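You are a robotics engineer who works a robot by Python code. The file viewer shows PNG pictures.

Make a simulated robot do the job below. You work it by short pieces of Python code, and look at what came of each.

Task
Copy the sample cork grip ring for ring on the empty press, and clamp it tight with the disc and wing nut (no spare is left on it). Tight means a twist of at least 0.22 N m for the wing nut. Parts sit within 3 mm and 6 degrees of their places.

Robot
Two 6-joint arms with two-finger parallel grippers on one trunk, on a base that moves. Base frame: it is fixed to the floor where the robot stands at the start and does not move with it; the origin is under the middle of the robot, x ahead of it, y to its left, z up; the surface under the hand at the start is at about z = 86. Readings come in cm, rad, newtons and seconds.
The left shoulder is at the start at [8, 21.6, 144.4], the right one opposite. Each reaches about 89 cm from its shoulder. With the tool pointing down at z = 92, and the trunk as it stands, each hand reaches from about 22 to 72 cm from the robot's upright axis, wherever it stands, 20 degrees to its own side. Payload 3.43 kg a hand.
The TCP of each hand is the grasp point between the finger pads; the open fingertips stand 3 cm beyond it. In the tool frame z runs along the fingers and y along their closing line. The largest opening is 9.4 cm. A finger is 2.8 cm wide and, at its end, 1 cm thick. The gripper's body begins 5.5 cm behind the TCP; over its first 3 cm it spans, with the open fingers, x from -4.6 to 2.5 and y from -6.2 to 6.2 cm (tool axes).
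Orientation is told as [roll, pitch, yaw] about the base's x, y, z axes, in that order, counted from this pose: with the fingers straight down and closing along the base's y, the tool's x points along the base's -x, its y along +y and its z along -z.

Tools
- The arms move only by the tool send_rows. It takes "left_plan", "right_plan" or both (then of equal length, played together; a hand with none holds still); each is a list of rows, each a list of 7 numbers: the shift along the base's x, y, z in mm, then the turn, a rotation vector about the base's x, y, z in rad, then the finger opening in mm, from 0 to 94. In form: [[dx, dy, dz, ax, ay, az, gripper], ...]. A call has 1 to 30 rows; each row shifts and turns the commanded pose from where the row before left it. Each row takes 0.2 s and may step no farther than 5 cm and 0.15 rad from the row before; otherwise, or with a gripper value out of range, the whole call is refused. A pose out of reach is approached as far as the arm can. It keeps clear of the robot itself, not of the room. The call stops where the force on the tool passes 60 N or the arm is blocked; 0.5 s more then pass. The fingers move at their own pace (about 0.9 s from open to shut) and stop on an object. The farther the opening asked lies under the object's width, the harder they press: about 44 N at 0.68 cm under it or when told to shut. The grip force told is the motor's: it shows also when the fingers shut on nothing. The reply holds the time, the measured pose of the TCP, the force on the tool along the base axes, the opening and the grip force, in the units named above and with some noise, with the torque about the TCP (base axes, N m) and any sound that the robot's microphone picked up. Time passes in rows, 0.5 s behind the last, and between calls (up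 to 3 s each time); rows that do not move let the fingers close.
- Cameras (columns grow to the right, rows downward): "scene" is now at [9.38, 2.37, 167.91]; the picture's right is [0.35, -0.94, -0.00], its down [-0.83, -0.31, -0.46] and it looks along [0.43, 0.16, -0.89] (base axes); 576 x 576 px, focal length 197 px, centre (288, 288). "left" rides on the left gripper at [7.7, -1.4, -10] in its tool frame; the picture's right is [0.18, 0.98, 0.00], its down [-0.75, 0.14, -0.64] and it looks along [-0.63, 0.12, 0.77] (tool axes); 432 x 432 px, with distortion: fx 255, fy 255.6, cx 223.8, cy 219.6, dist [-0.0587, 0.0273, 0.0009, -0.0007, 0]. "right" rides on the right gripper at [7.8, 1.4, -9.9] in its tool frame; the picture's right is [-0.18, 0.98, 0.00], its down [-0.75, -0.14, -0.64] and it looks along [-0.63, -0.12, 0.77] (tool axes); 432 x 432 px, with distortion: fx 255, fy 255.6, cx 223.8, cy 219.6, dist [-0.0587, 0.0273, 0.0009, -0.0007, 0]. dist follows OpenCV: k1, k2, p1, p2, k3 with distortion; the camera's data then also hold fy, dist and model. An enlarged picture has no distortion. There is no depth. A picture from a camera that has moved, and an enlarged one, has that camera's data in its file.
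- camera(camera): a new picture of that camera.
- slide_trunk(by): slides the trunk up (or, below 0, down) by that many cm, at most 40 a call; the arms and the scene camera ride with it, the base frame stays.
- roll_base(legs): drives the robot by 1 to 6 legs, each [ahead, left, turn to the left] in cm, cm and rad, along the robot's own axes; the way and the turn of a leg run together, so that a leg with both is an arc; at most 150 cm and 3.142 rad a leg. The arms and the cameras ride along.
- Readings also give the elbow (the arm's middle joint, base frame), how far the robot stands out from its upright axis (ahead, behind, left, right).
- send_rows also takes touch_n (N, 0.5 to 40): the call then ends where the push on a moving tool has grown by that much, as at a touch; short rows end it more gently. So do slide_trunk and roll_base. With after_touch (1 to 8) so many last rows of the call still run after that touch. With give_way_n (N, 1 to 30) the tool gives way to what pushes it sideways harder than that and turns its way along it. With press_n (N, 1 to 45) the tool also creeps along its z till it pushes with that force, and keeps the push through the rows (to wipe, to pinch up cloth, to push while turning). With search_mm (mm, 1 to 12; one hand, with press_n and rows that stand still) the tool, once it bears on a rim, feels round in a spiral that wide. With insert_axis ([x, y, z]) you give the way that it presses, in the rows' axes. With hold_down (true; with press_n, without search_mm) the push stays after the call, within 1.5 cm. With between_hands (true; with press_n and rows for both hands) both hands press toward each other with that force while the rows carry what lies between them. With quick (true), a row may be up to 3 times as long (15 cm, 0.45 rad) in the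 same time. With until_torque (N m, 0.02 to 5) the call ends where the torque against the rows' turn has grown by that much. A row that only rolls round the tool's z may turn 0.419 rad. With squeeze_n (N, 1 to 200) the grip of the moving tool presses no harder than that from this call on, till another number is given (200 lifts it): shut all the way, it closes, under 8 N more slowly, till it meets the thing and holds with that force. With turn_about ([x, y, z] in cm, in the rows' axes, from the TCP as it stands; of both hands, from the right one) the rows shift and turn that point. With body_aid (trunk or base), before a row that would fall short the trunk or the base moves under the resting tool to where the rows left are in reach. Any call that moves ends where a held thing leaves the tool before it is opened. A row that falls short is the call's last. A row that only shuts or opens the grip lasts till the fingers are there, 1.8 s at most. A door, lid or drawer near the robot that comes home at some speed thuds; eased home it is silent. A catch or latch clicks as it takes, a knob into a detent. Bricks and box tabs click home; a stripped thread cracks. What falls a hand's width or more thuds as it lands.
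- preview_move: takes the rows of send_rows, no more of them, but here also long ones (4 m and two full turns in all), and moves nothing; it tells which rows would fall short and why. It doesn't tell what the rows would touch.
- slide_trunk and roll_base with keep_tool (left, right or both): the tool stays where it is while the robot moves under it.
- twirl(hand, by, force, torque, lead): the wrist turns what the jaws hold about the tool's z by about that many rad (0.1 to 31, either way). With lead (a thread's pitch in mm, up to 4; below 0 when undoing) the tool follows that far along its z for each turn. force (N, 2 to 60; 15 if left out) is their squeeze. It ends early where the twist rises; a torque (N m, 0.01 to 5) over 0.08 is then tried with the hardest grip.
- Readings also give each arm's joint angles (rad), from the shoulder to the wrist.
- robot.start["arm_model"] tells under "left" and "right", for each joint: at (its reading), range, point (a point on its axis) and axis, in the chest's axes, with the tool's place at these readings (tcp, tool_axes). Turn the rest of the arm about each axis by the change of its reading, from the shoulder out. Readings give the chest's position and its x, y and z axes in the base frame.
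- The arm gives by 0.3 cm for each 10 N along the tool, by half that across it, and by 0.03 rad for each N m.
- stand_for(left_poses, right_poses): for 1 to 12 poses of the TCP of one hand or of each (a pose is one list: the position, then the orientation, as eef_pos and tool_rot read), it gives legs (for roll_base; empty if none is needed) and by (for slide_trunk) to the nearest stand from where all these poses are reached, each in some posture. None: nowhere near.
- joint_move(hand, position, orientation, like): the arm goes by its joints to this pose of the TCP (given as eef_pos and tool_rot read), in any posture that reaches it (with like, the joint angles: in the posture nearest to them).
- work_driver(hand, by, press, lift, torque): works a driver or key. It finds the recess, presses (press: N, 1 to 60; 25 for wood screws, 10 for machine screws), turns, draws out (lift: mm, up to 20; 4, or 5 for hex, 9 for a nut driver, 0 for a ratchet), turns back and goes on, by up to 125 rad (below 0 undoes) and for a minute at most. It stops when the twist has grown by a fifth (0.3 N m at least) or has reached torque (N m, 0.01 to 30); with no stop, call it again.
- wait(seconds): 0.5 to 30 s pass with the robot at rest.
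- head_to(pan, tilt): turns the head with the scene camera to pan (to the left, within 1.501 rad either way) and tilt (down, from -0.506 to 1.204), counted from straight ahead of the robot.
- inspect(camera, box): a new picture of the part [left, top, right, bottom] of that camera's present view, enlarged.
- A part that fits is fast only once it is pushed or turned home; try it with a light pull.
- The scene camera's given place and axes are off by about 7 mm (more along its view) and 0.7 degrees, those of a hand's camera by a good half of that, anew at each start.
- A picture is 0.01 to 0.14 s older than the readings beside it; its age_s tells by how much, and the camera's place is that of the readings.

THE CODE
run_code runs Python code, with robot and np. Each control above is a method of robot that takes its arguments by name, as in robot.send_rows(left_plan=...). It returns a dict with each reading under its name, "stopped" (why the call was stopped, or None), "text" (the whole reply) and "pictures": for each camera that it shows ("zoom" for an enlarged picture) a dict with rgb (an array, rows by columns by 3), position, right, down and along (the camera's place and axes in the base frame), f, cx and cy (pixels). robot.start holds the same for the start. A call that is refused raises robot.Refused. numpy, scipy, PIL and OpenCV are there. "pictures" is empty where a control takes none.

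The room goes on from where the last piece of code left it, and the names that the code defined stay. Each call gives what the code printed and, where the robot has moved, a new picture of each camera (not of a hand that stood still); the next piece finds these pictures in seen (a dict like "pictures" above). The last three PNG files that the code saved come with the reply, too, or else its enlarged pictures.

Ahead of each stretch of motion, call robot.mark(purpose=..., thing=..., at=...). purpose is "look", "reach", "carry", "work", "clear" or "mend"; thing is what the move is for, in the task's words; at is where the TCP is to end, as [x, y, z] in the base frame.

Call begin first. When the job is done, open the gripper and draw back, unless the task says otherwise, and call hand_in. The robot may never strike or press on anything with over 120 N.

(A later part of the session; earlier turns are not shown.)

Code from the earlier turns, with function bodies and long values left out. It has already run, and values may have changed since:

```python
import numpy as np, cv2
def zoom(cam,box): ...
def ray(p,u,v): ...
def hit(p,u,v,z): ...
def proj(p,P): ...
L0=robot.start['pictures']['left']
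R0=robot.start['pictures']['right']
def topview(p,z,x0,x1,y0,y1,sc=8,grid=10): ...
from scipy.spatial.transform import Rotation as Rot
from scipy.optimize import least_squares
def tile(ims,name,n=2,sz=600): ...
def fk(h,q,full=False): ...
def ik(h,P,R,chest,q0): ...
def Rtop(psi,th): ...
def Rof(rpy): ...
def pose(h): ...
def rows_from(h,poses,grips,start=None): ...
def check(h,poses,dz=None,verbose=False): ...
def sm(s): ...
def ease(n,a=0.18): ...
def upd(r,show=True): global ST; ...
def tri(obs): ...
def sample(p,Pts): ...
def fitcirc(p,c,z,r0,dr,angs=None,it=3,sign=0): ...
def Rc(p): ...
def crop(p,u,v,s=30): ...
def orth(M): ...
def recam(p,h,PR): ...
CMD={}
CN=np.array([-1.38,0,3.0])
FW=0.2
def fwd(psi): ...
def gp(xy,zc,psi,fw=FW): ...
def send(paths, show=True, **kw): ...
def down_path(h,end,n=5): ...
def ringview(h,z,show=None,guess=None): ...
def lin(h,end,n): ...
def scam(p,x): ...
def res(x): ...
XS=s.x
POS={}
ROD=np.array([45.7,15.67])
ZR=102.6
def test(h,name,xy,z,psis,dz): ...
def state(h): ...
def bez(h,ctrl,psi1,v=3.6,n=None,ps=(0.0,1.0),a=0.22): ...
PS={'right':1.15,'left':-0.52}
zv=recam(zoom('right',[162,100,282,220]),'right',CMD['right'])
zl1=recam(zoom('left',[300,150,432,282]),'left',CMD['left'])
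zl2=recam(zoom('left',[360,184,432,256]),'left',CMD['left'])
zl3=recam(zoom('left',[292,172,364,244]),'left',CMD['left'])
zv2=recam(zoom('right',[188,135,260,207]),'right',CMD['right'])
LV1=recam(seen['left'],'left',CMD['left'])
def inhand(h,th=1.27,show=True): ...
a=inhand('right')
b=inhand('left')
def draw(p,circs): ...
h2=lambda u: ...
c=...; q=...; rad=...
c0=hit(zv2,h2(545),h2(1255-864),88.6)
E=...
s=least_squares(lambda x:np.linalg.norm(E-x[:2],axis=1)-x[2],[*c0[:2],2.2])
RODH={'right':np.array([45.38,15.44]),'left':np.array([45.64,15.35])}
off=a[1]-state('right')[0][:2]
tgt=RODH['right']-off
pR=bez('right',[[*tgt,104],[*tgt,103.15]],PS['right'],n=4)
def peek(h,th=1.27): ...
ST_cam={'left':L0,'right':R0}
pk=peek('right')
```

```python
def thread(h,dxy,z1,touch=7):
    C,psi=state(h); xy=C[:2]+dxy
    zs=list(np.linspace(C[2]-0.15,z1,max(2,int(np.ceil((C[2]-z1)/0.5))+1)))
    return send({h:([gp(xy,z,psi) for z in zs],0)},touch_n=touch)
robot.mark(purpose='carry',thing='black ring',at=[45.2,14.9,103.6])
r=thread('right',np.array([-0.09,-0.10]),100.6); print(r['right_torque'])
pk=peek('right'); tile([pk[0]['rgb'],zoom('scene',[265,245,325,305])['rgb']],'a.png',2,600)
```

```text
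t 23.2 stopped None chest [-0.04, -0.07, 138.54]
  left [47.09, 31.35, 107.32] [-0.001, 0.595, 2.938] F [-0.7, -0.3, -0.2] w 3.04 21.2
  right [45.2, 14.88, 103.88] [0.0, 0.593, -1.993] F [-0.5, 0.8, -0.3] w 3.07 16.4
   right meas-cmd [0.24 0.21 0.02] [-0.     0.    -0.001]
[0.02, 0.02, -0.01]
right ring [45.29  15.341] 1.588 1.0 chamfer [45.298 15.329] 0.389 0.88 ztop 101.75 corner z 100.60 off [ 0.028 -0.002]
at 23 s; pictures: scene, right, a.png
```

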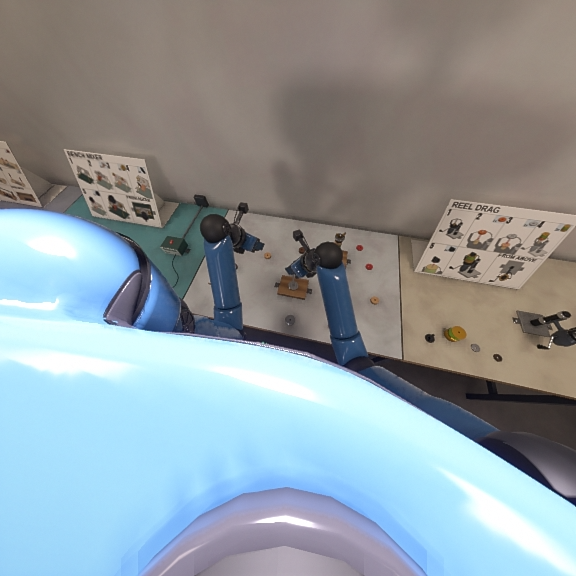

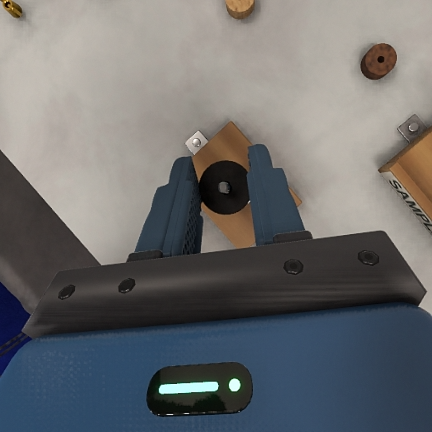

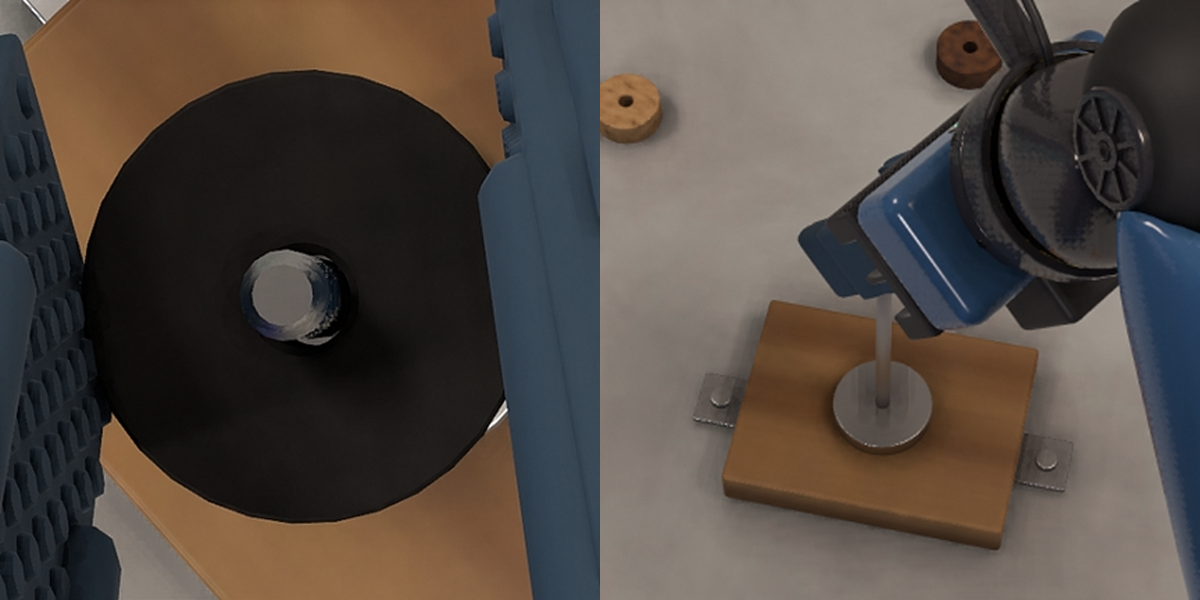

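```python
C,psi=state('right')
ps=[gp(C,z,psi) for z in np.linspace(C[2],88.6,13)[1:]]
check('right',ps)
robot.mark(purpose='carry',thing='black ring',at=list(ps[-1][0]))
r=send({'right':(ps,0)},touch_n=6); print(r['right_torque'],state('right'))
tile([zoom('right',[108,70,348,310])['rgb'],zoom('scene',[265,245,325,305])['rgb'],zoom('left',[280,130,432,282])['rgb']],'a.png',3,600)
```

```text
right margin (np.float64(0.25), 'j7', 0) err 0.00 min elbow z 104 end q [-0.67  0.17  0.    1.68  0.27 -1.32  2.67]
t 28.6 stopped stopped in row 12 (right hand): the force on the tool changed by as much as was asked; the commanded pose now lies on the row's line, as far along as the tool got chest [-0.01, -0.08, 138.54]
  left [47.11, 31.34, 107.31] [-0.001, 0.595, 2.938] F [-0.3, 0.2, -0.3] w 3.04 21.7
  right [45.07, 14.92, 92.19] [-0.001, 0.595, -1.995] F [1.0, -0.4, 2.2] w 3.07 16.2
   right meas-cmd [0. 0. 0.] [ 0.002  0.    -0.003]
[0.0, -0.08, -0.04] (array([45.36962834, 15.58951861, 88.93120108]), np.float64(1.15))
at 29 s; pictures: scene, right, a.png
```

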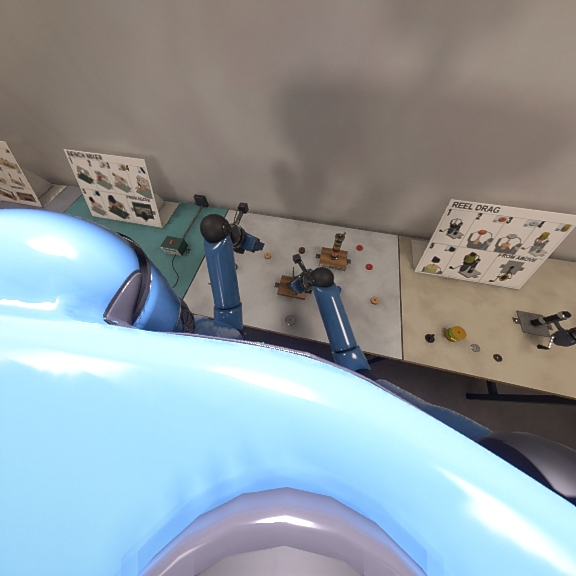

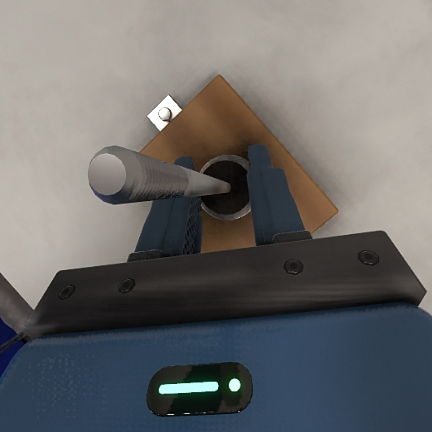

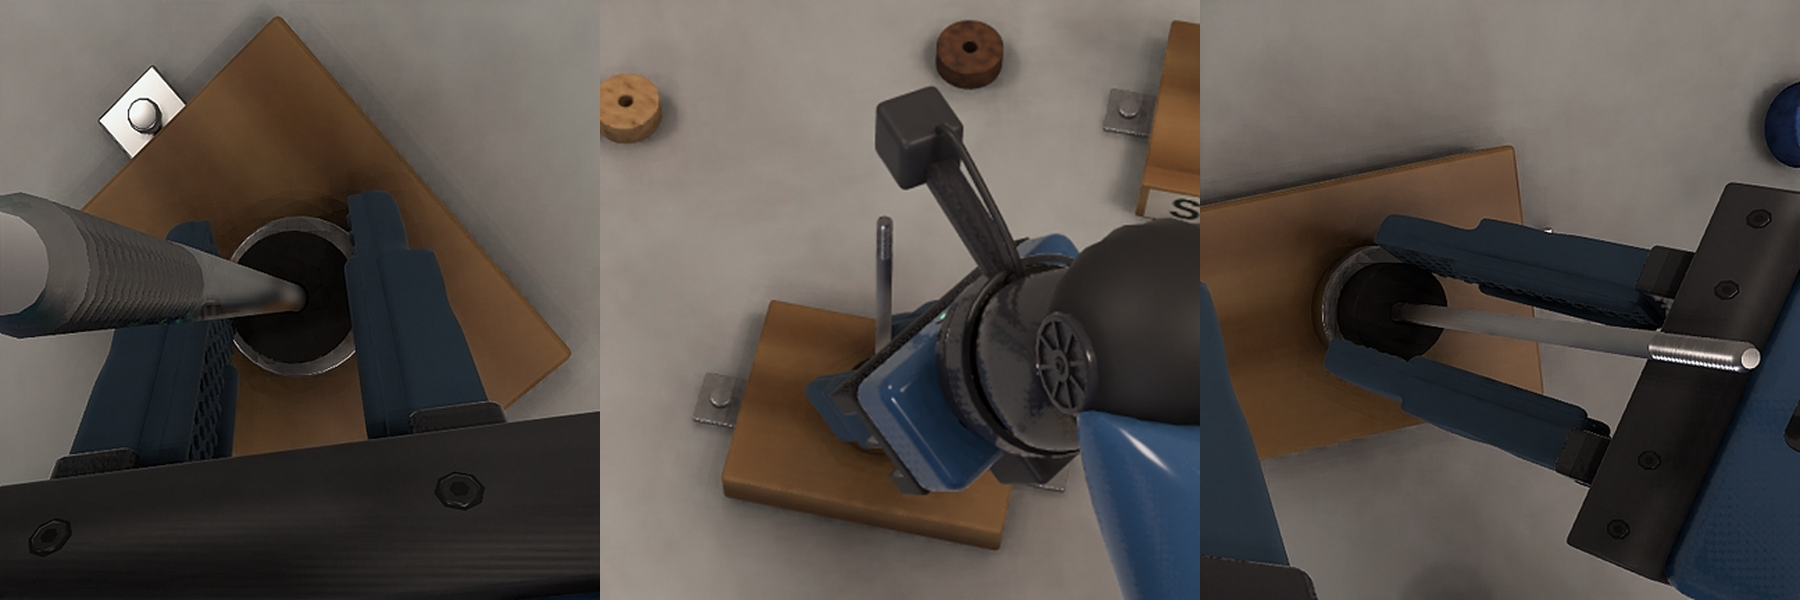

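```python
OFF={'right':np.array([0.22,0.21,-0.07]),'left':np.array([-0.18,0.15,0.0])}
CMD['right']=gp(C,88.95,psi); RODH['right']=np.array([45.30,15.35])
def send(paths,show=True,**kw):
    n=max(len(v[0]) for v in paths.values()); pl={}; full={}
    for h,(ps,gs) in paths.items():
        ps=list(ps); gs=list(np.broadcast_to(gs,len(ps)))
        ps+=[ps[-1]]*(n-len(ps)); gs+=[gs[-1]]*(n-len(gs))
        pl[h+'_plan']=rows_from(h,ps,gs,CMD[h]); full[h]=[CMD[h]]+ps
    r=robot.send_rows(**pl,**kw); upd(r,False)
    if show: print('t',r['time'],'stopped',r['stopped'],[l for l in r['text'].split('\n') if any(w in l.lower() for w in('sound','hear','short'))])
    for h in paths:
        if not r['stopped']: CMD[h]=full[h][-1]
        else:
            m=pose(h)[0]-OFF[h]; best=(1e9,)
            for (p0,r0),(p1,r1) in zip(full[h][:-1],full[h][1:]):
                d=p1-p0; t=np.clip((m-p0)@d/max(d@d,1e-9),0,1); e=np.linalg.norm(p0+t*d-m)
                if e<best[0]: best=(e,p0+t*d,Rot.from_rotvec(t*Rot.from_matrix(r1@r0.T).as_rotvec()).as_matrix()@r0)
            CMD[h]=best[1:]
        if show: print('  ',h,'C',state(h)[0].round(2),'m-c',(pose(h)[0]-CMD[h][0]).round(2),Rot.from_matrix(pose(h)[1]@CMD[h][1].T).as_rotvec().round(3),'F',r[h+'_force'],'w',r[h+'_grip_width'],r[h+'_gripper_force'])
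    return r
def box(x,y,z,st=0.6):
    g=[np.linspace(a,b,max(2,int((b-a)/st)+1)) for a,b in(x,y,z)]; return np.stack(np.meshgrid(*g),-1).reshape(-1,3)
def handpts(w):
    return np.vstack([box((-1.4,1.4),(w/2,w/2+1),(1,3),.4),box((-1.4,1.4),(-w/2-1,-w/2),(1,3),.4),box((-1.4,1.4),(w/2,w/2+1.8),(-5.5,1)),box((-1.4,1.4),(-w/2-1.8,-w/2),(-5.5,1)),
      box((-2.5,2.5),(-5.5,5.5),(-10,-5.5),1),box((-4.8,-2.5),(-2.5,2.5),(-10,-5.5),1),box((-3.5,3.5),(-3.5,3.5),(-22,-10),1.7),box((7,10.5),(-3,3),(-13.5,-10.3),1)])
SAMPLE=np.array([67.3,3.6]); STACK=[88.75+1.27]
def clear(h,ps,gs,name=''):
    gs=np.broadcast_to(gs,len(ps)); out={}
    obs={'rod':(ROD-OFF[h][:2],0.3,ZR),'stack':(RODH[h],1.59,STACK[0]),'sample':(SAMPLE,2.7,104.5),'sampleblock':(SAMPLE-[.5,0],8.0,89.5),'block':(ROD,7.6,88.0)}
    for k,v in LOOSE.items(): obs[k]=(POS[k][:2],1.6 if k not in('nut','disc') else 2.7,87.4 if k!='nut' else 88.5)
    for i,((P,R),g) in enumerate(zip(ps,gs)):
        X=P+handpts(max(g/10,3.1))@R.T
        for k,(c,rad,zt) in obs.items():
            d=np.hypot(np.maximum(np.linalg.norm(X[:,:2]-c,axis=1)-rad,0),np.maximum(X[:,2]-zt,0)).min()
            if d<out.get(k,(3,))[0]: out[k]=(round(float(d),1),i)
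    print('  clear',h,out)
LOOSE={k:1 for k in('green','brownL','nat1','brown2','nut','disc','red1','red2','blue','nat3','nat4','black2')}
def armgap(pa,pb):
    n=max(len(pa),len(pb)); o=[]
    for i in range(n):
        (P,R),(Q,S)=pa[min(i,len(pa)-1)],pb[min(i,len(pb)-1)]
        X=P+handpts(4)[::5]@R.T; Y=Q+handpts(4)[::5]@S.T
        o.append(np.linalg.norm(X[:,None]-Y[None],axis=2).min())
    print('  hand gap %.1f at %d'%(min(o),int(np.argmin(o))))
PICK={'red1':0.5,'red2':0.55,'nat3':0.6,'nat4':1.1,'disc':1.35,'nat1':-0.4,'green':0.15,'brownL':-0.05,'black2':-0.15,'brown2':-0.5}
def leave(h,name,via=None,w=48):
    C,psi=state(h); T=np.r_[POS[name][:2]-OFF[h][:2],89.3]
    c1=C-8*fwd(psi)+[0,0,3 if C[2]<94 else 0.5]
    ctrl=[c1]+([np.array(via)] if via is not None else [])+[T+[0,0,6],T]
    ps=[CMD[h]]*2+bez(h,ctrl,PICK[name],ps=(0.15,1))
    return ps,[w]*len(ps)
def tohover(h,off,zb=0.55):
    C,psi=state(h); t=RODH[h]-off
    return bez(h,[[*(t+(C[:2]-t)*0.1),105.3],[*t,105.0],[*t,ZR+zb]],PS[h],ps=(0,0.85))
pR,gR=leave('right','nat4')
bL=inhand('left'); offL=bL[1]-state('left')[0][:2]; offL=Rot.from_euler('z',PS['left']-state('left')[1]).apply([*offL,0])[:2]
pL=tohover('left',offL); pL=[CMD['left']]*max(5,len(pR)-len(pL))+pL
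check('right',pR);check('left',pL);clear('right',pR,gR);clear('left',pL,0);armgap(pR,pL);print(len(pR),len(pL))
```

```text
left ring [48.051 30.998] 1.587 1.0 chamfer [48.068 30.968] 0.367 0.88 ztop 105.14 corner z 104.00 off [ 0.051 -0.002]
right margin (np.float64(0.29), 'j4', 8) err 0.00 min elbow z 102 end q [-0.27 -0.35  0.    2.23  0.43 -1.47  2.36]
left margin (np.float64(0.07), 'j6', 8) err 0.00 min elbow z 102 end q [-0.   -0.02  0.    2.43  0.29 -1.87  2.79]
  clear right {'rod': (1.7, 1), 'stack': (0.8, 2), 'block': (0.9, 0), 'nat4': (2.0, 10)}
  clear left {'rod': (1.2, 10)}
  hand gap 9.9 at 0
11 11
at 29 s; pictures: 081_zoom.png
```

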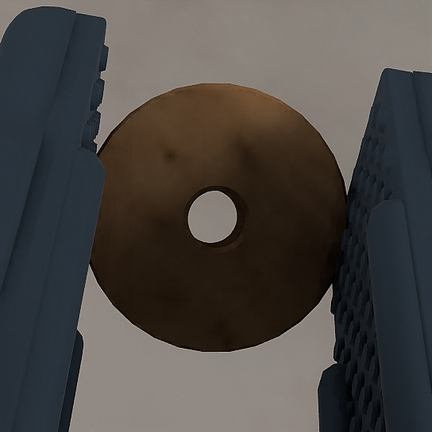

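```python
def tohover(h,off,zb=0.55,n=None):
    C,psi=state(h); t=RODH[h]-off
    return bez(h,[[*(t+(C[:2]-t)*0.1),104.8],[*t,104.6],[*t,ZR+zb]],PS[h],ps=(0,0.85),v=3.0,n=n)
pL=[CMD['left']]*5+tohover('left',offL)
robot.mark(purpose='carry',thing='natural ring',at=list(pL[-1][0]))
r=send({'right':(pR,gR),'left':(pL,0)})
def locate(h,name,th=1.27,rad0=1.5875):
    z=ZTH[h]+th; g=np.r_[POS[name][:2]-OFF[h][:2],z]
    u,v=proj(recam(ST_cam[h],h,CMD[h]),g); u,v=int(round(u)),int(round(v))
    p=recam(zoom(h,[u-48,v-48,u+48,v+48]),h,CMD[h])
    c,rad,q=fitcirc(p,g,z,0.34,0.3,it=4,sign=1)
    c1,rad1,q1=fitcirc(p,c,z,rad0,0.09,it=3)
    zt=p['position'][2]-(p['position'][2]-z)*rad0/rad1
    print(h,name,'hole',c.round(3),round(rad,3),round(q,2),'outer',c1.round(3),round(rad1,3),round(q1,2),'ztop %.2f'%zt,'vs plan',(c1-g[:2]).round(2))
    return draw(p,[(c1,z,rad1,(0,255,0)),(c,z,rad,(0,255,0))]),c1,zt
ZTH={'right':86.2,'left':86.1}
lr=locate('right','nat4'); pk=peek('left'); tile([lr[0],pk[1],zoom('scene',[265,245,325,305])['rgb']],'a.png',3,600)
```

```text
t 32.3 stopped None []
   right C [35.21 -4.83 89.3 ] m-c [0.   0.27 0.04] [-0.     0.003 -0.003] F [-0.1, -0.1, -0.7] w 4.77 0.0
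   left C [ 45.59  15.37 103.15] m-c [-0.24  0.09  0.02] [-0.003 -0.002 -0.002] F [0.0, 0.8, -0.4] w 3.04 20.8
right nat4 hole [35.304 -4.906] 0.331 0.9 outer [35.305 -4.903] 1.565 0.89 ztop 87.21 vs plan [ 0.1  -0.08]
left ring [45.621 15.352] 1.588 0.89 chamfer [45.63  15.342] 0.401 0.98 ztop 104.16 corner z 103.15 off [ 0.029 -0.015]
at 32 s; pictures: scene, right, left, a.png
```

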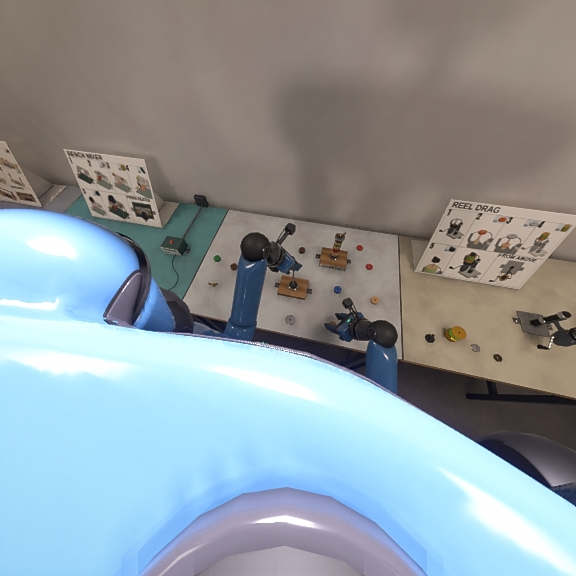

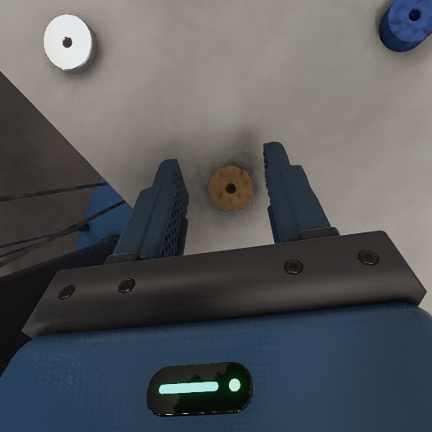

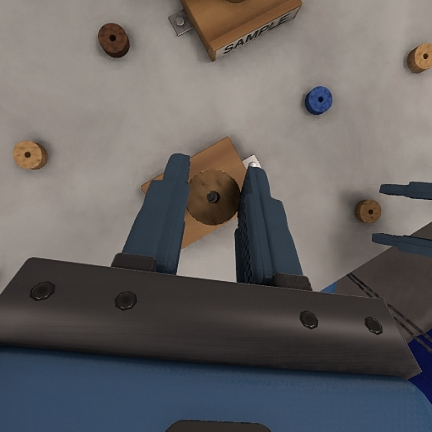

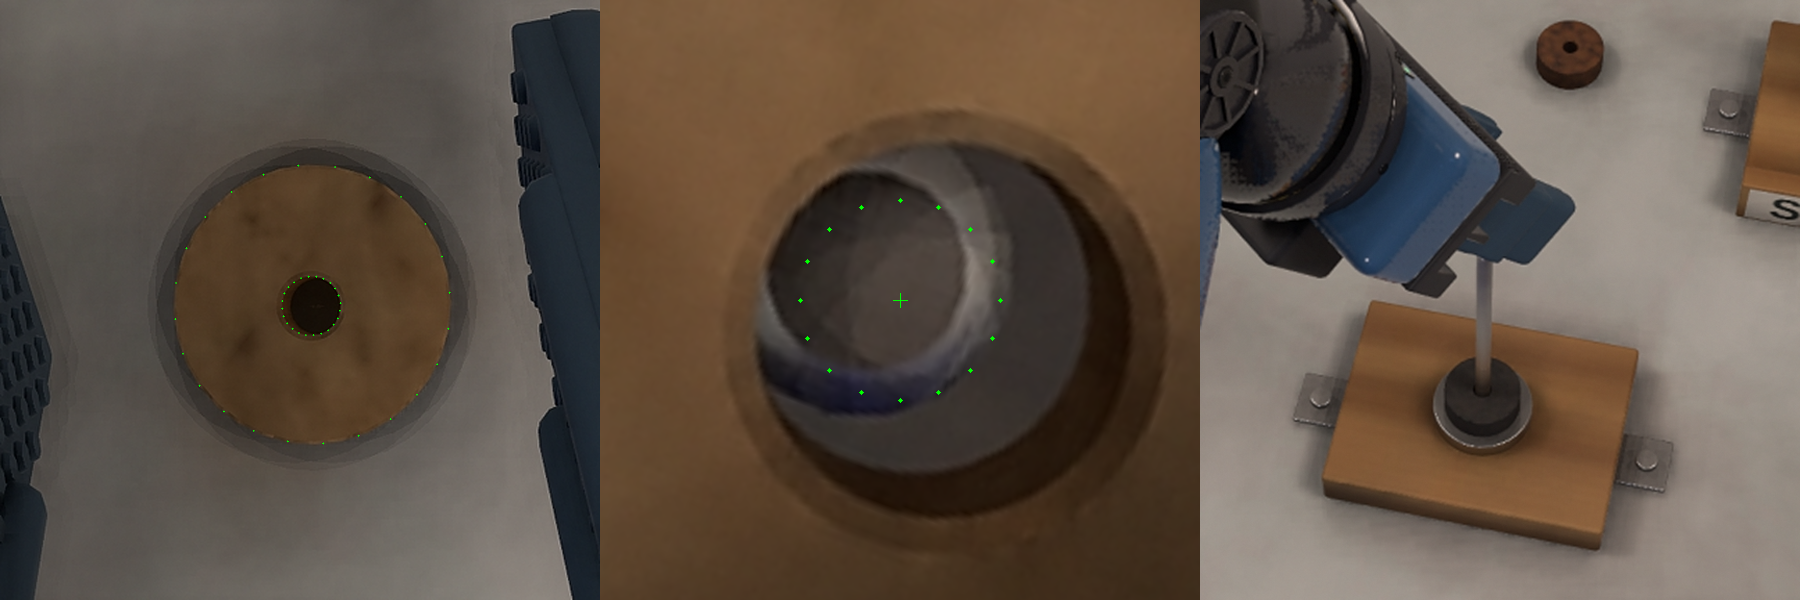

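```python
def thread_path(h,dxy,z1=100.9):
    C,psi=state(h); xy=C[:2]+dxy
    return [gp(xy,z,psi) for z in np.linspace(C[2]-0.15,z1,6)]
def grasp_path(h,xy,zc,n=6):
    C,psi=state(h); return down_path(h,gp(xy,zc,psi),n)
def slide_path(h,z1,v=2.0):
    C,psi=state(h); n=max(3,int(np.ceil((C[2]-z1)/v/0.72)))
    return [gp(C,C[2]+(z1-C[2])*s,psi) for s in ease(n,0.28)]
def place_and_pick(hp,dxy,th,hg=None,xy=None,zc=None,name=None,gname=None,wpre=42,z1=100.9):
    pa={hp:(thread_path(hp,np.array(dxy),z1),0)}
    if hg: pa[hg]=(grasp_path(hg,xy,zc),np.linspace(48,wpre,6))
    zs=STACK[0]+0.28
    robot.mark(purpose='carry',thing=name,at=list(gp(state(hp)[0],zs,PS[hp])[0]))
    r=send(pa,touch_n=7)
    if r['stopped']: return r
    pa={hp:(slide_path(hp,zs),0)}
    if hg: pa[hg]=([CMD[hg]]*5,0); LOOSE.pop(gname,None)
    r=send(pa)
    if not r['stopped']: STACK[0]+=th; RODH[hp]=RODH[hp]+np.array(dxy)*0.6
    return r
r=place_and_pick('left',[0.055,0.06],1.27,'right',lr[1],86.2,'natural ring','nat4')
a=inhand('right'); tile([a[0]['rgb'],zoom('scene',[265,245,325,305])['rgb']],'a.png',2,600)
```

```text
t 34.1 stopped None []
   left C [ 45.65  15.43 100.9 ] m-c [-0.14  0.17  0.1 ] [-0.003 -0.001 -0.002] F [1.0, 0.0, 1.0] w 3.04 21.2
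   right C [35.31 -4.9  86.2 ] m-c [0.14 0.12 0.25] [0.002 0.003 0.001] F [0.5, -0.1, 1.8] w 4.25 0.2
t 36.1 stopped None []
   left C [45.65 15.43 90.3 ] m-c [-0.13  0.21 -0.04] [-0.003 -0.001 -0.001] F [-2.3, 0.0, 1.0] w 3.04 21.5
   right C [35.31 -4.9  86.2 ] m-c [0.1  0.08 0.24] [-0.     0.    -0.002] F [1.0, 0.0, 0.9] w 3.04 16.6
right ring [35.298 -4.974] 1.587 0.91 chamfer [35.293 -4.974] 0.398 0.97 ztop 87.18 corner z 86.20 off [-0.007 -0.071]
at 36 s; pictures: scene, right, left, a.png
```

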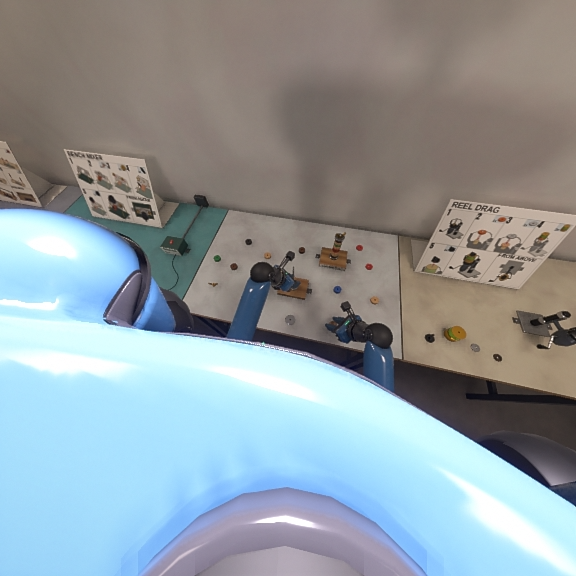

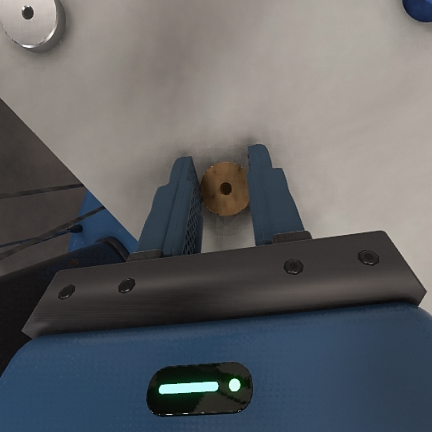

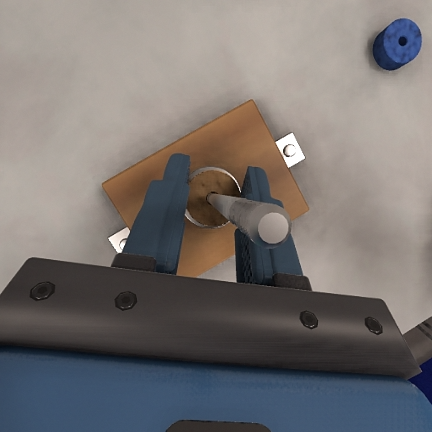

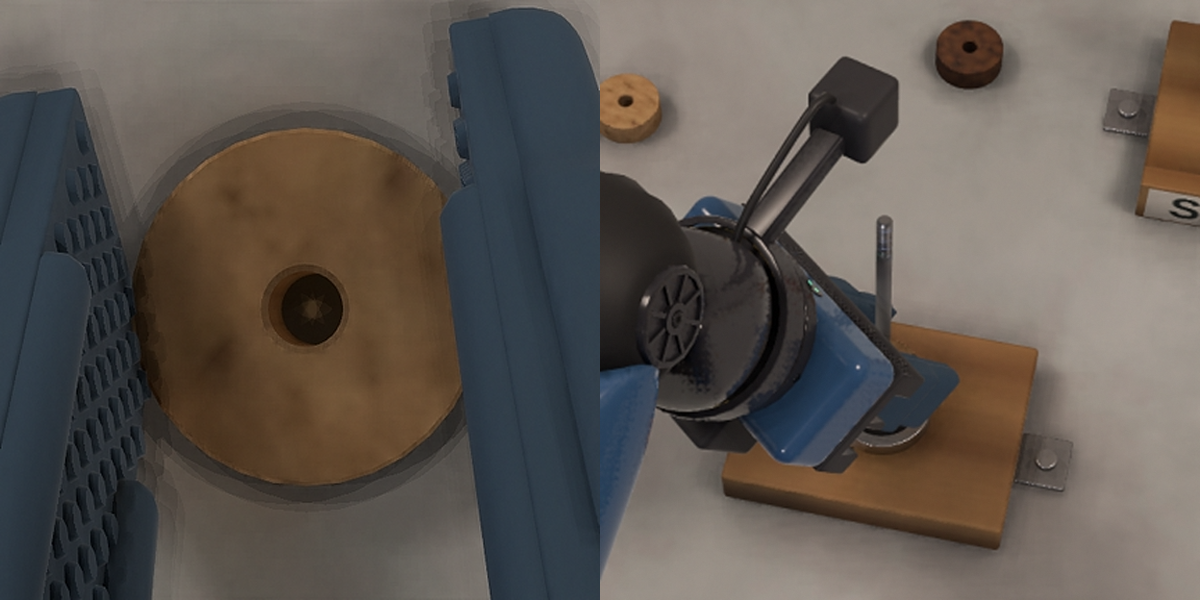

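```python
S=seen['scene']; ims=[]
for P in(POS['brownL'],POS['brown2'],np.r_[SAMPLE,94]):
    u,v=proj(scam(S,XS),P); ims.append(zoom('scene',[int(u)-16,int(v)-16,int(u)+16,int(v)+16])['rgb'])
for u,v in((95,215),(294,49)): print(LV1['rgb'][v-9:v+9,u-9:u+9].reshape(-1,3).astype(float).mean(0).round(0))
tile(ims,'b.png',3,600)
def offs(h,th=1.27,a=None):
    a=a or inhand(h,th); C,psi=state(h)
    return Rot.from_euler('z',PS[h]-psi).apply([*(a[1]-C[:2]),0])[:2]
def lift_to_hover(h,off,via=None,zb=0.55,v=3.6):
    C,psi=state(h); t=RODH[h]-off
    d=(C[:2]-t)/np.linalg.norm(C[:2]-t)
    ctrl=[[*C[:2],101]]+([np.array(via)] if via is not None else [])+[[*(t+7*d),108],[*t,105.5],[*t,ZR+zb]]
    return bez(h,ctrl,PS[h],ps=(0.1,0.85),v=v,a=0.25)
def ringclear(h,ps):
    o=[]
    for P,R in ps:
        C=P+R@CN+FW*R[:,0]; o.append(np.hypot(max(np.linalg.norm(C[:2]-RODH[h])-2.2,0),max(C[2]-0.15-ZR,0)))
    print('  ring-rod',np.round(o[-7:],1))
pL,gL=leave('left','brownL'); pR=lift_to_hover('right',offs('right',a=a))
pR=[CMD['right']]*max(2,len(pL)-len(pR))+pR
check('right',pR);check('left',pL);clear('right',pR,0);clear('left',pL,gL);armgap(pR,pL);ringclear('right',pR);print(len(pR),len(pL))
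```

```text
[76. 48. 34.]
[78. 50. 35.]
right margin (np.float64(0.13), 'j6', 9) err 0.00 min elbow z 102 end q [-0.68  0.32  0.    1.96  0.26 -1.74  2.78]
left margin (np.float64(0.3), 'j4', 5) err 0.00 min elbow z 102 end q [ 0.74  0.    0.    1.91  0.41 -1.48  2.4 ]
  clear right {'rod': (1.3, 14)}
  clear left {'rod': (1.6, 0), 'stack': (0.7, 2), 'block': (2.3, 1), 'brownL': (2.0, 13)}
  hand gap 15.8 at 0
  ring-rod [11.6  8.5  5.6  3.   2.   1.   0.5]
15 14
at 36 s; pictures: b.png
```

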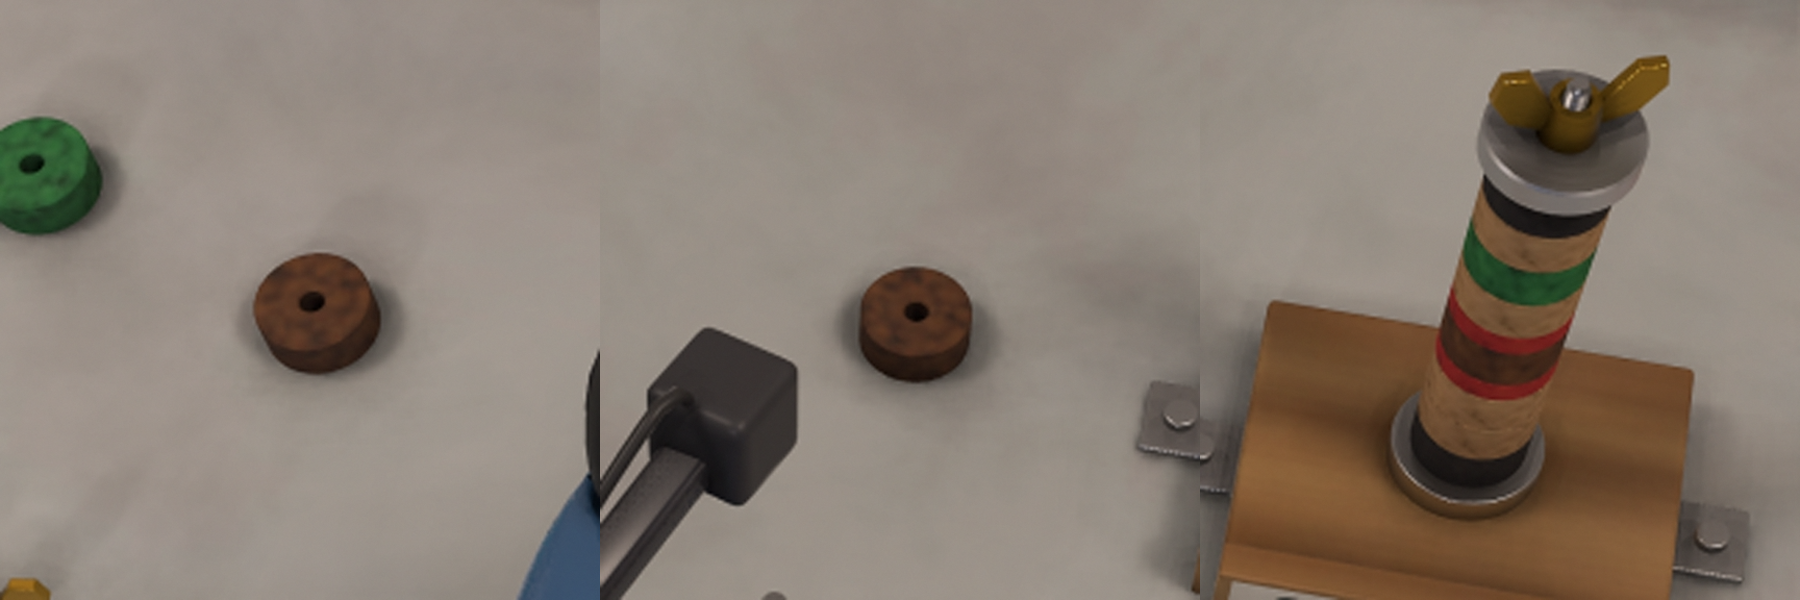

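```python
robot.mark(purpose='carry',thing='natural ring',at=list(pR[-1][0]))
r=send({'right':(pR,0),'left':(pL,gL)})
def stackview():
    S=scam(robot.camera(camera='scene')['pictures']['scene'],XS); u,v=proj(S,[*ROD,96]); return zoom('scene',[int(u)-22,int(v)-22,int(u)+22,int(v)+22])['rgb']
lr=locate('left','brownL'); pk=peek('right'); tile([lr[0],pk[1],stackview()],'a.png',3,600)
```

```text
t 40.0 stopped None []
   right C [ 45.3   15.42 103.15] m-c [0.17 0.21 0.2 ] [ 0.002  0.001 -0.002] F [0.7, 0.2, -0.3] w 3.05 21.2
   left C [45.97 44.54 89.3 ] m-c [-0.04  0.02  0.1 ] [-0.    -0.007 -0.005] F [-0.5, 0.4, -0.2] w 4.83 0.2
left brownL hole [45.922 44.598] 0.335 0.88 outer [45.921 44.597] 1.579 0.98 ztop 87.28 vs plan [-0.05  0.06]
right ring [45.278 15.349] 1.588 0.8 chamfer [45.286 15.364] 0.401 0.83 ztop 103.96 corner z 103.15 off [-0.026 -0.072]
at 40 s; pictures: scene, right, left, a.png
```

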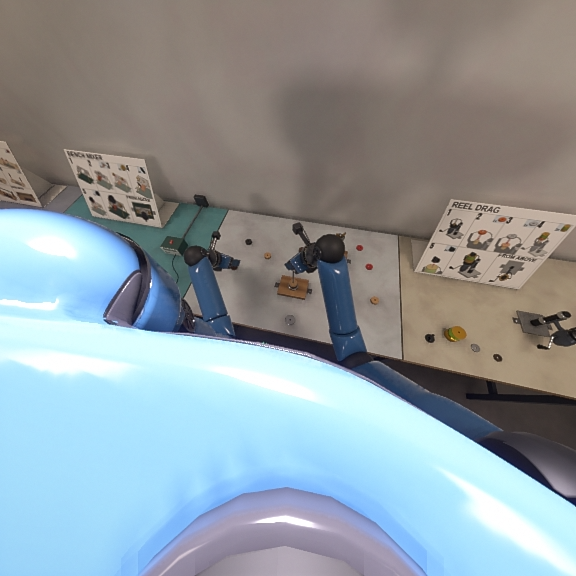

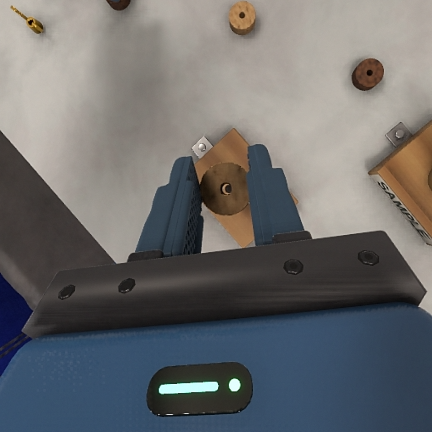

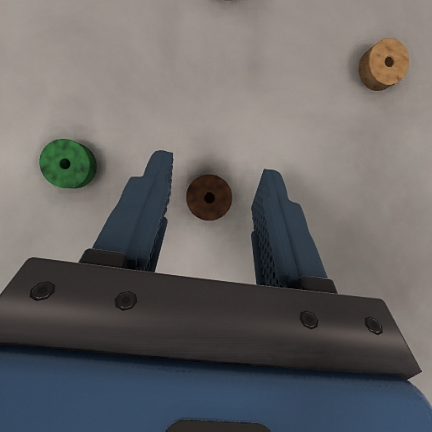

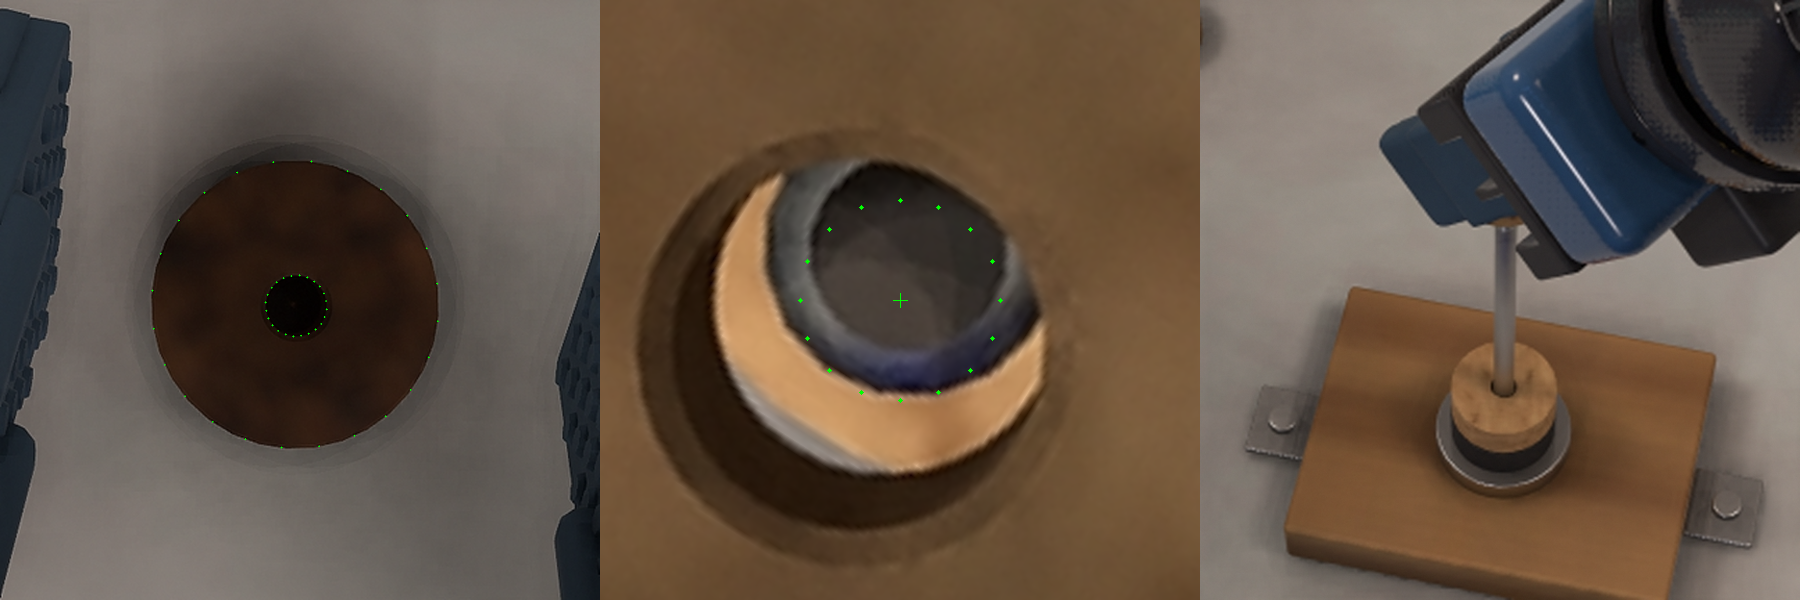

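```python
def place_and_pick(hp,dxy,th,hg=None,xy=None,zc=None,name=None,gname=None,wpre=42,z1=100.9,gap=0.3):
    pa={hp:(thread_path(hp,np.array(dxy),z1),0)}
    if hg: pa[hg]=(grasp_path(hg,xy,zc),np.linspace(48,wpre,6))
    zs=STACK[0]+gap
    robot.mark(purpose='carry',thing=name,at=list(gp(state(hp)[0],zs,PS[hp])[0]))
    r=send(pa,touch_n=7)
    if r['stopped']: return r
    pa={hp:(slide_path(hp,zs),0)}
    if hg: pa[hg]=([CMD[hg]]*5,0); LOOSE.pop(gname,None)
    r=send(pa)
    if not r['stopped']: STACK[0]+=th; RODH[hp]=RODH[hp]+np.array(dxy)*0.6
    return r
r=place_and_pick('right',[0.07,-0.015],1.27,'left',lr[1],86.2,'natural ring','brownL',gap=0.35)
b=inhand('left'); tile([b[0]['rgb'],stackview()],'a.png',2,600)
pR,gR=leave('right','red1',via=[48,-22,99]); check('right',pR); clear('right',pR,gR); print(len(pR))
```

```text
t 42.1 stopped None []
   right C [ 45.37  15.41 100.9 ] m-c [0.09 0.11 0.16] [ 0.002  0.002 -0.002] F [0.0, -0.3, -0.4] w 3.05 21.3
   left C [45.92 44.6  86.2 ] m-c [-0.25  0.13 -0.02] [-0.002 -0.004 -0.006] F [-0.1, -0.6, 0.1] w 4.24 0.1
t 44.0 stopped None []
   right C [45.37 15.41 91.64] m-c [0.17 0.25 0.19] [ 0.002  0.001 -0.001] F [-1.5, 0.0, -0.3] w 3.05 21.6
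   left C [45.92 44.6  86.2 ] m-c [-0.26  0.15  0.09] [-0.002 -0.004 -0.006] F [0.3, 0.5, 0.8] w 3.06 16.7
left ring [45.934 44.606] 1.588 0.76 chamfer [45.9   44.609] 0.369 0.92 ztop 87.30 corner z 86.20 off [0.013 0.008]
right margin (np.float64(0.29), 'j7', 20) err 0.00 min elbow z 103 end q [-0.15  0.76  0.    0.75  0.23 -0.96  2.72]
  clear right {'rod': (1.6, 1), 'stack': (0.8, 3), 'sampleblock': (2.6, 20), 'red1': (2.0, 20)}
21
at 44 s; pictures: scene, right, left, a.png
```

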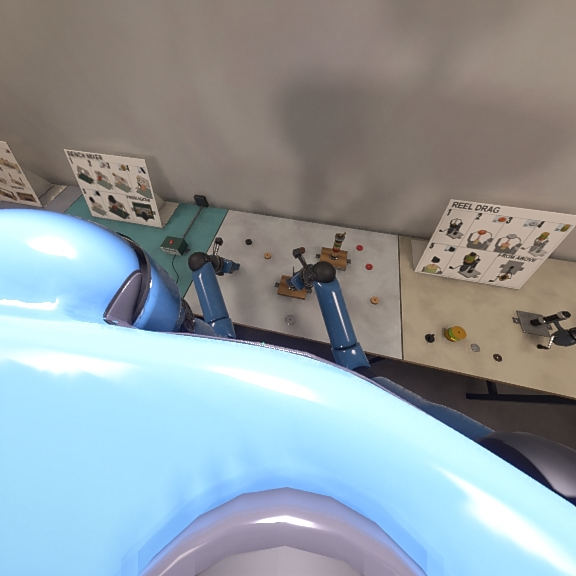

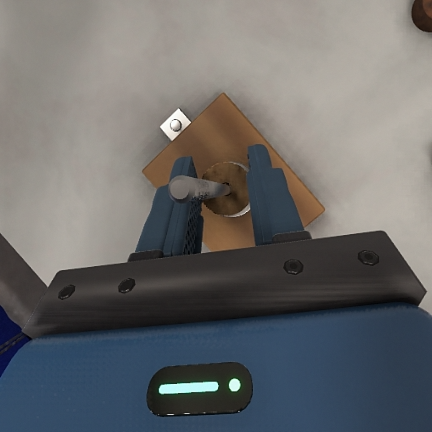

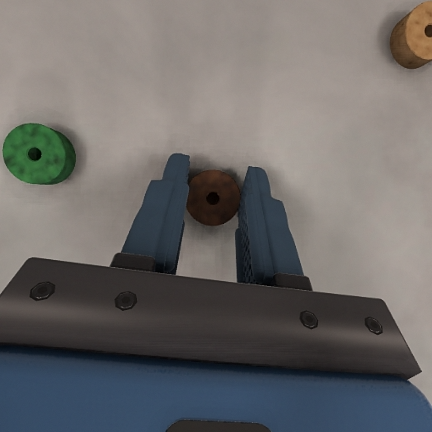

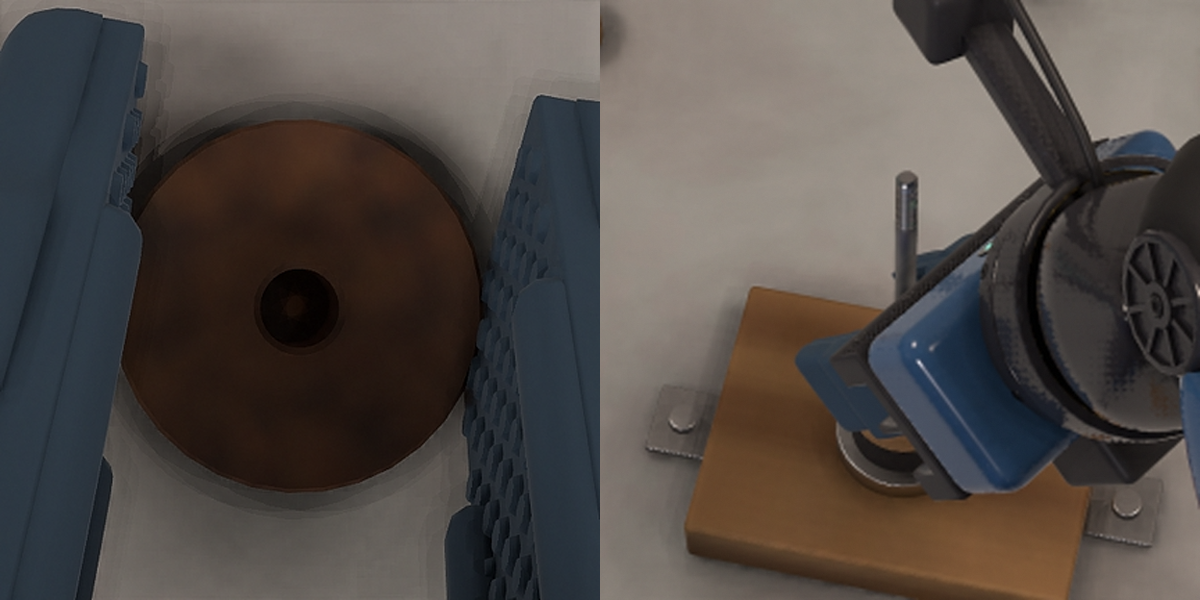

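```python
pR,gR=leave('right','red2',via=[48,-14,98]); check('right',pR); clear('right',pR,gR); print(len(pR))
robot.mark(purpose='reach',thing='thin red ring',at=list(pR[-1][0]))
r=send({'right':(pR,gR)})
lr=locate('right','red2',0.635); tile([lr[0],stackview()],'a.png',2,600)
```

```text
right margin (np.float64(0.31), 'j7', 1) err 0.00 min elbow z 103 end q [-0.05  0.41  0.    1.36  0.29 -1.25  2.62]
  clear right {'rod': (1.6, 1), 'stack': (0.8, 2), 'red2': (2.0, 17)}
18
t 48.4 stopped None []
   right C [ 67.99 -13.03  89.3 ] m-c [0.23 0.26 0.27] [-0.002  0.002 -0.002] F [0.8, 0.6, -0.2] w 4.81 0.0
right red2 hole [ 67.89  -13.142] 0.332 0.69 outer [ 67.89 -13.14] 1.56 1.0 ztop 86.51 vs plan [-0.1  -0.11]
at 48 s; pictures: scene, right, a.png
```

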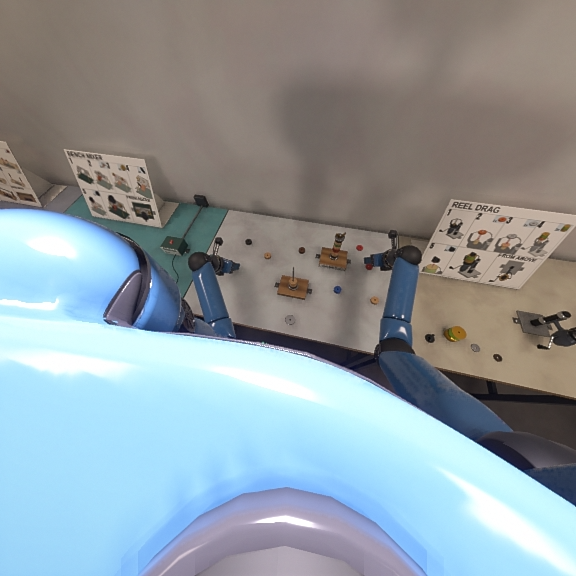

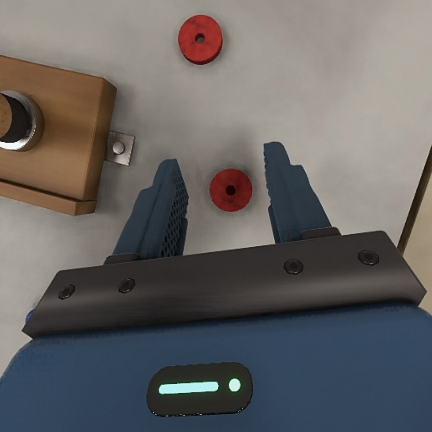

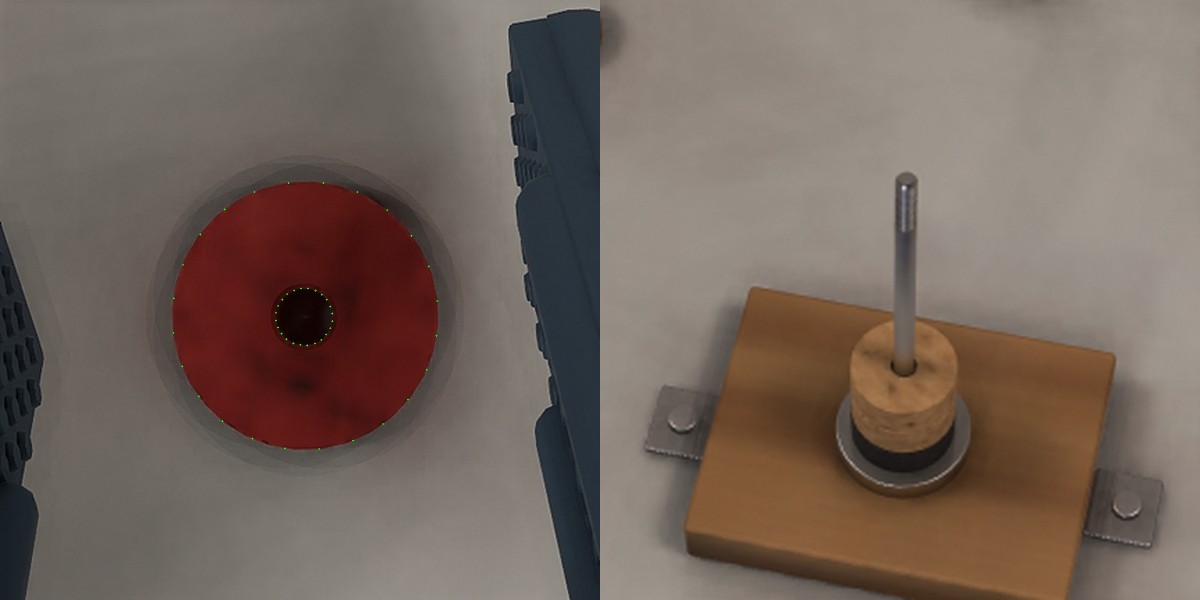

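```python
xy=lr[1]+0.08*fwd(state('right')[1])[:2]
pR=grasp_path('right',xy,85.93)
robot.mark(purpose='reach',thing='thin red ring',at=list(pR[-1][0]))
r=send({'right':(pR,np.linspace(48,42,6))},touch_n=3)
r=send({'right':([CMD['right']],0)}); LOOSE.pop('red2'); print(r['right_mean force'])
a=inhand('right',0.635); tile([draw(a[0],[(a[1],a[3],1.5875,(0,255,0)),(a[1],a[3],0.333,(0,255,0)),(a[1],a[3]-.635,0.333,(0,0,255))])],'a.png',1,800)
```

```text
t 50.5 stopped None []
   right C [ 67.96 -13.1   85.93] m-c [0.03 0.21 0.12] [-0.001  0.003 -0.001] F [-0.5, -0.3, -0.5] w 4.2 0.0
t 51.7 stopped None []
   right C [ 67.96 -13.1   85.93] m-c [-0.01  0.18  0.17] [ 0.002  0.    -0.001] F [-0.7, -0.5, 0.4] w 3.03 16.8
[-0.13, 0.0, 0.35]
right ring [ 68.038 -13.083] 1.587 0.99 chamfer [ 68.035 -13.078] 0.399 0.96 ztop 86.54 corner z 85.93 off [0.08  0.015]
at 52 s; pictures: scene, right, a.png
```

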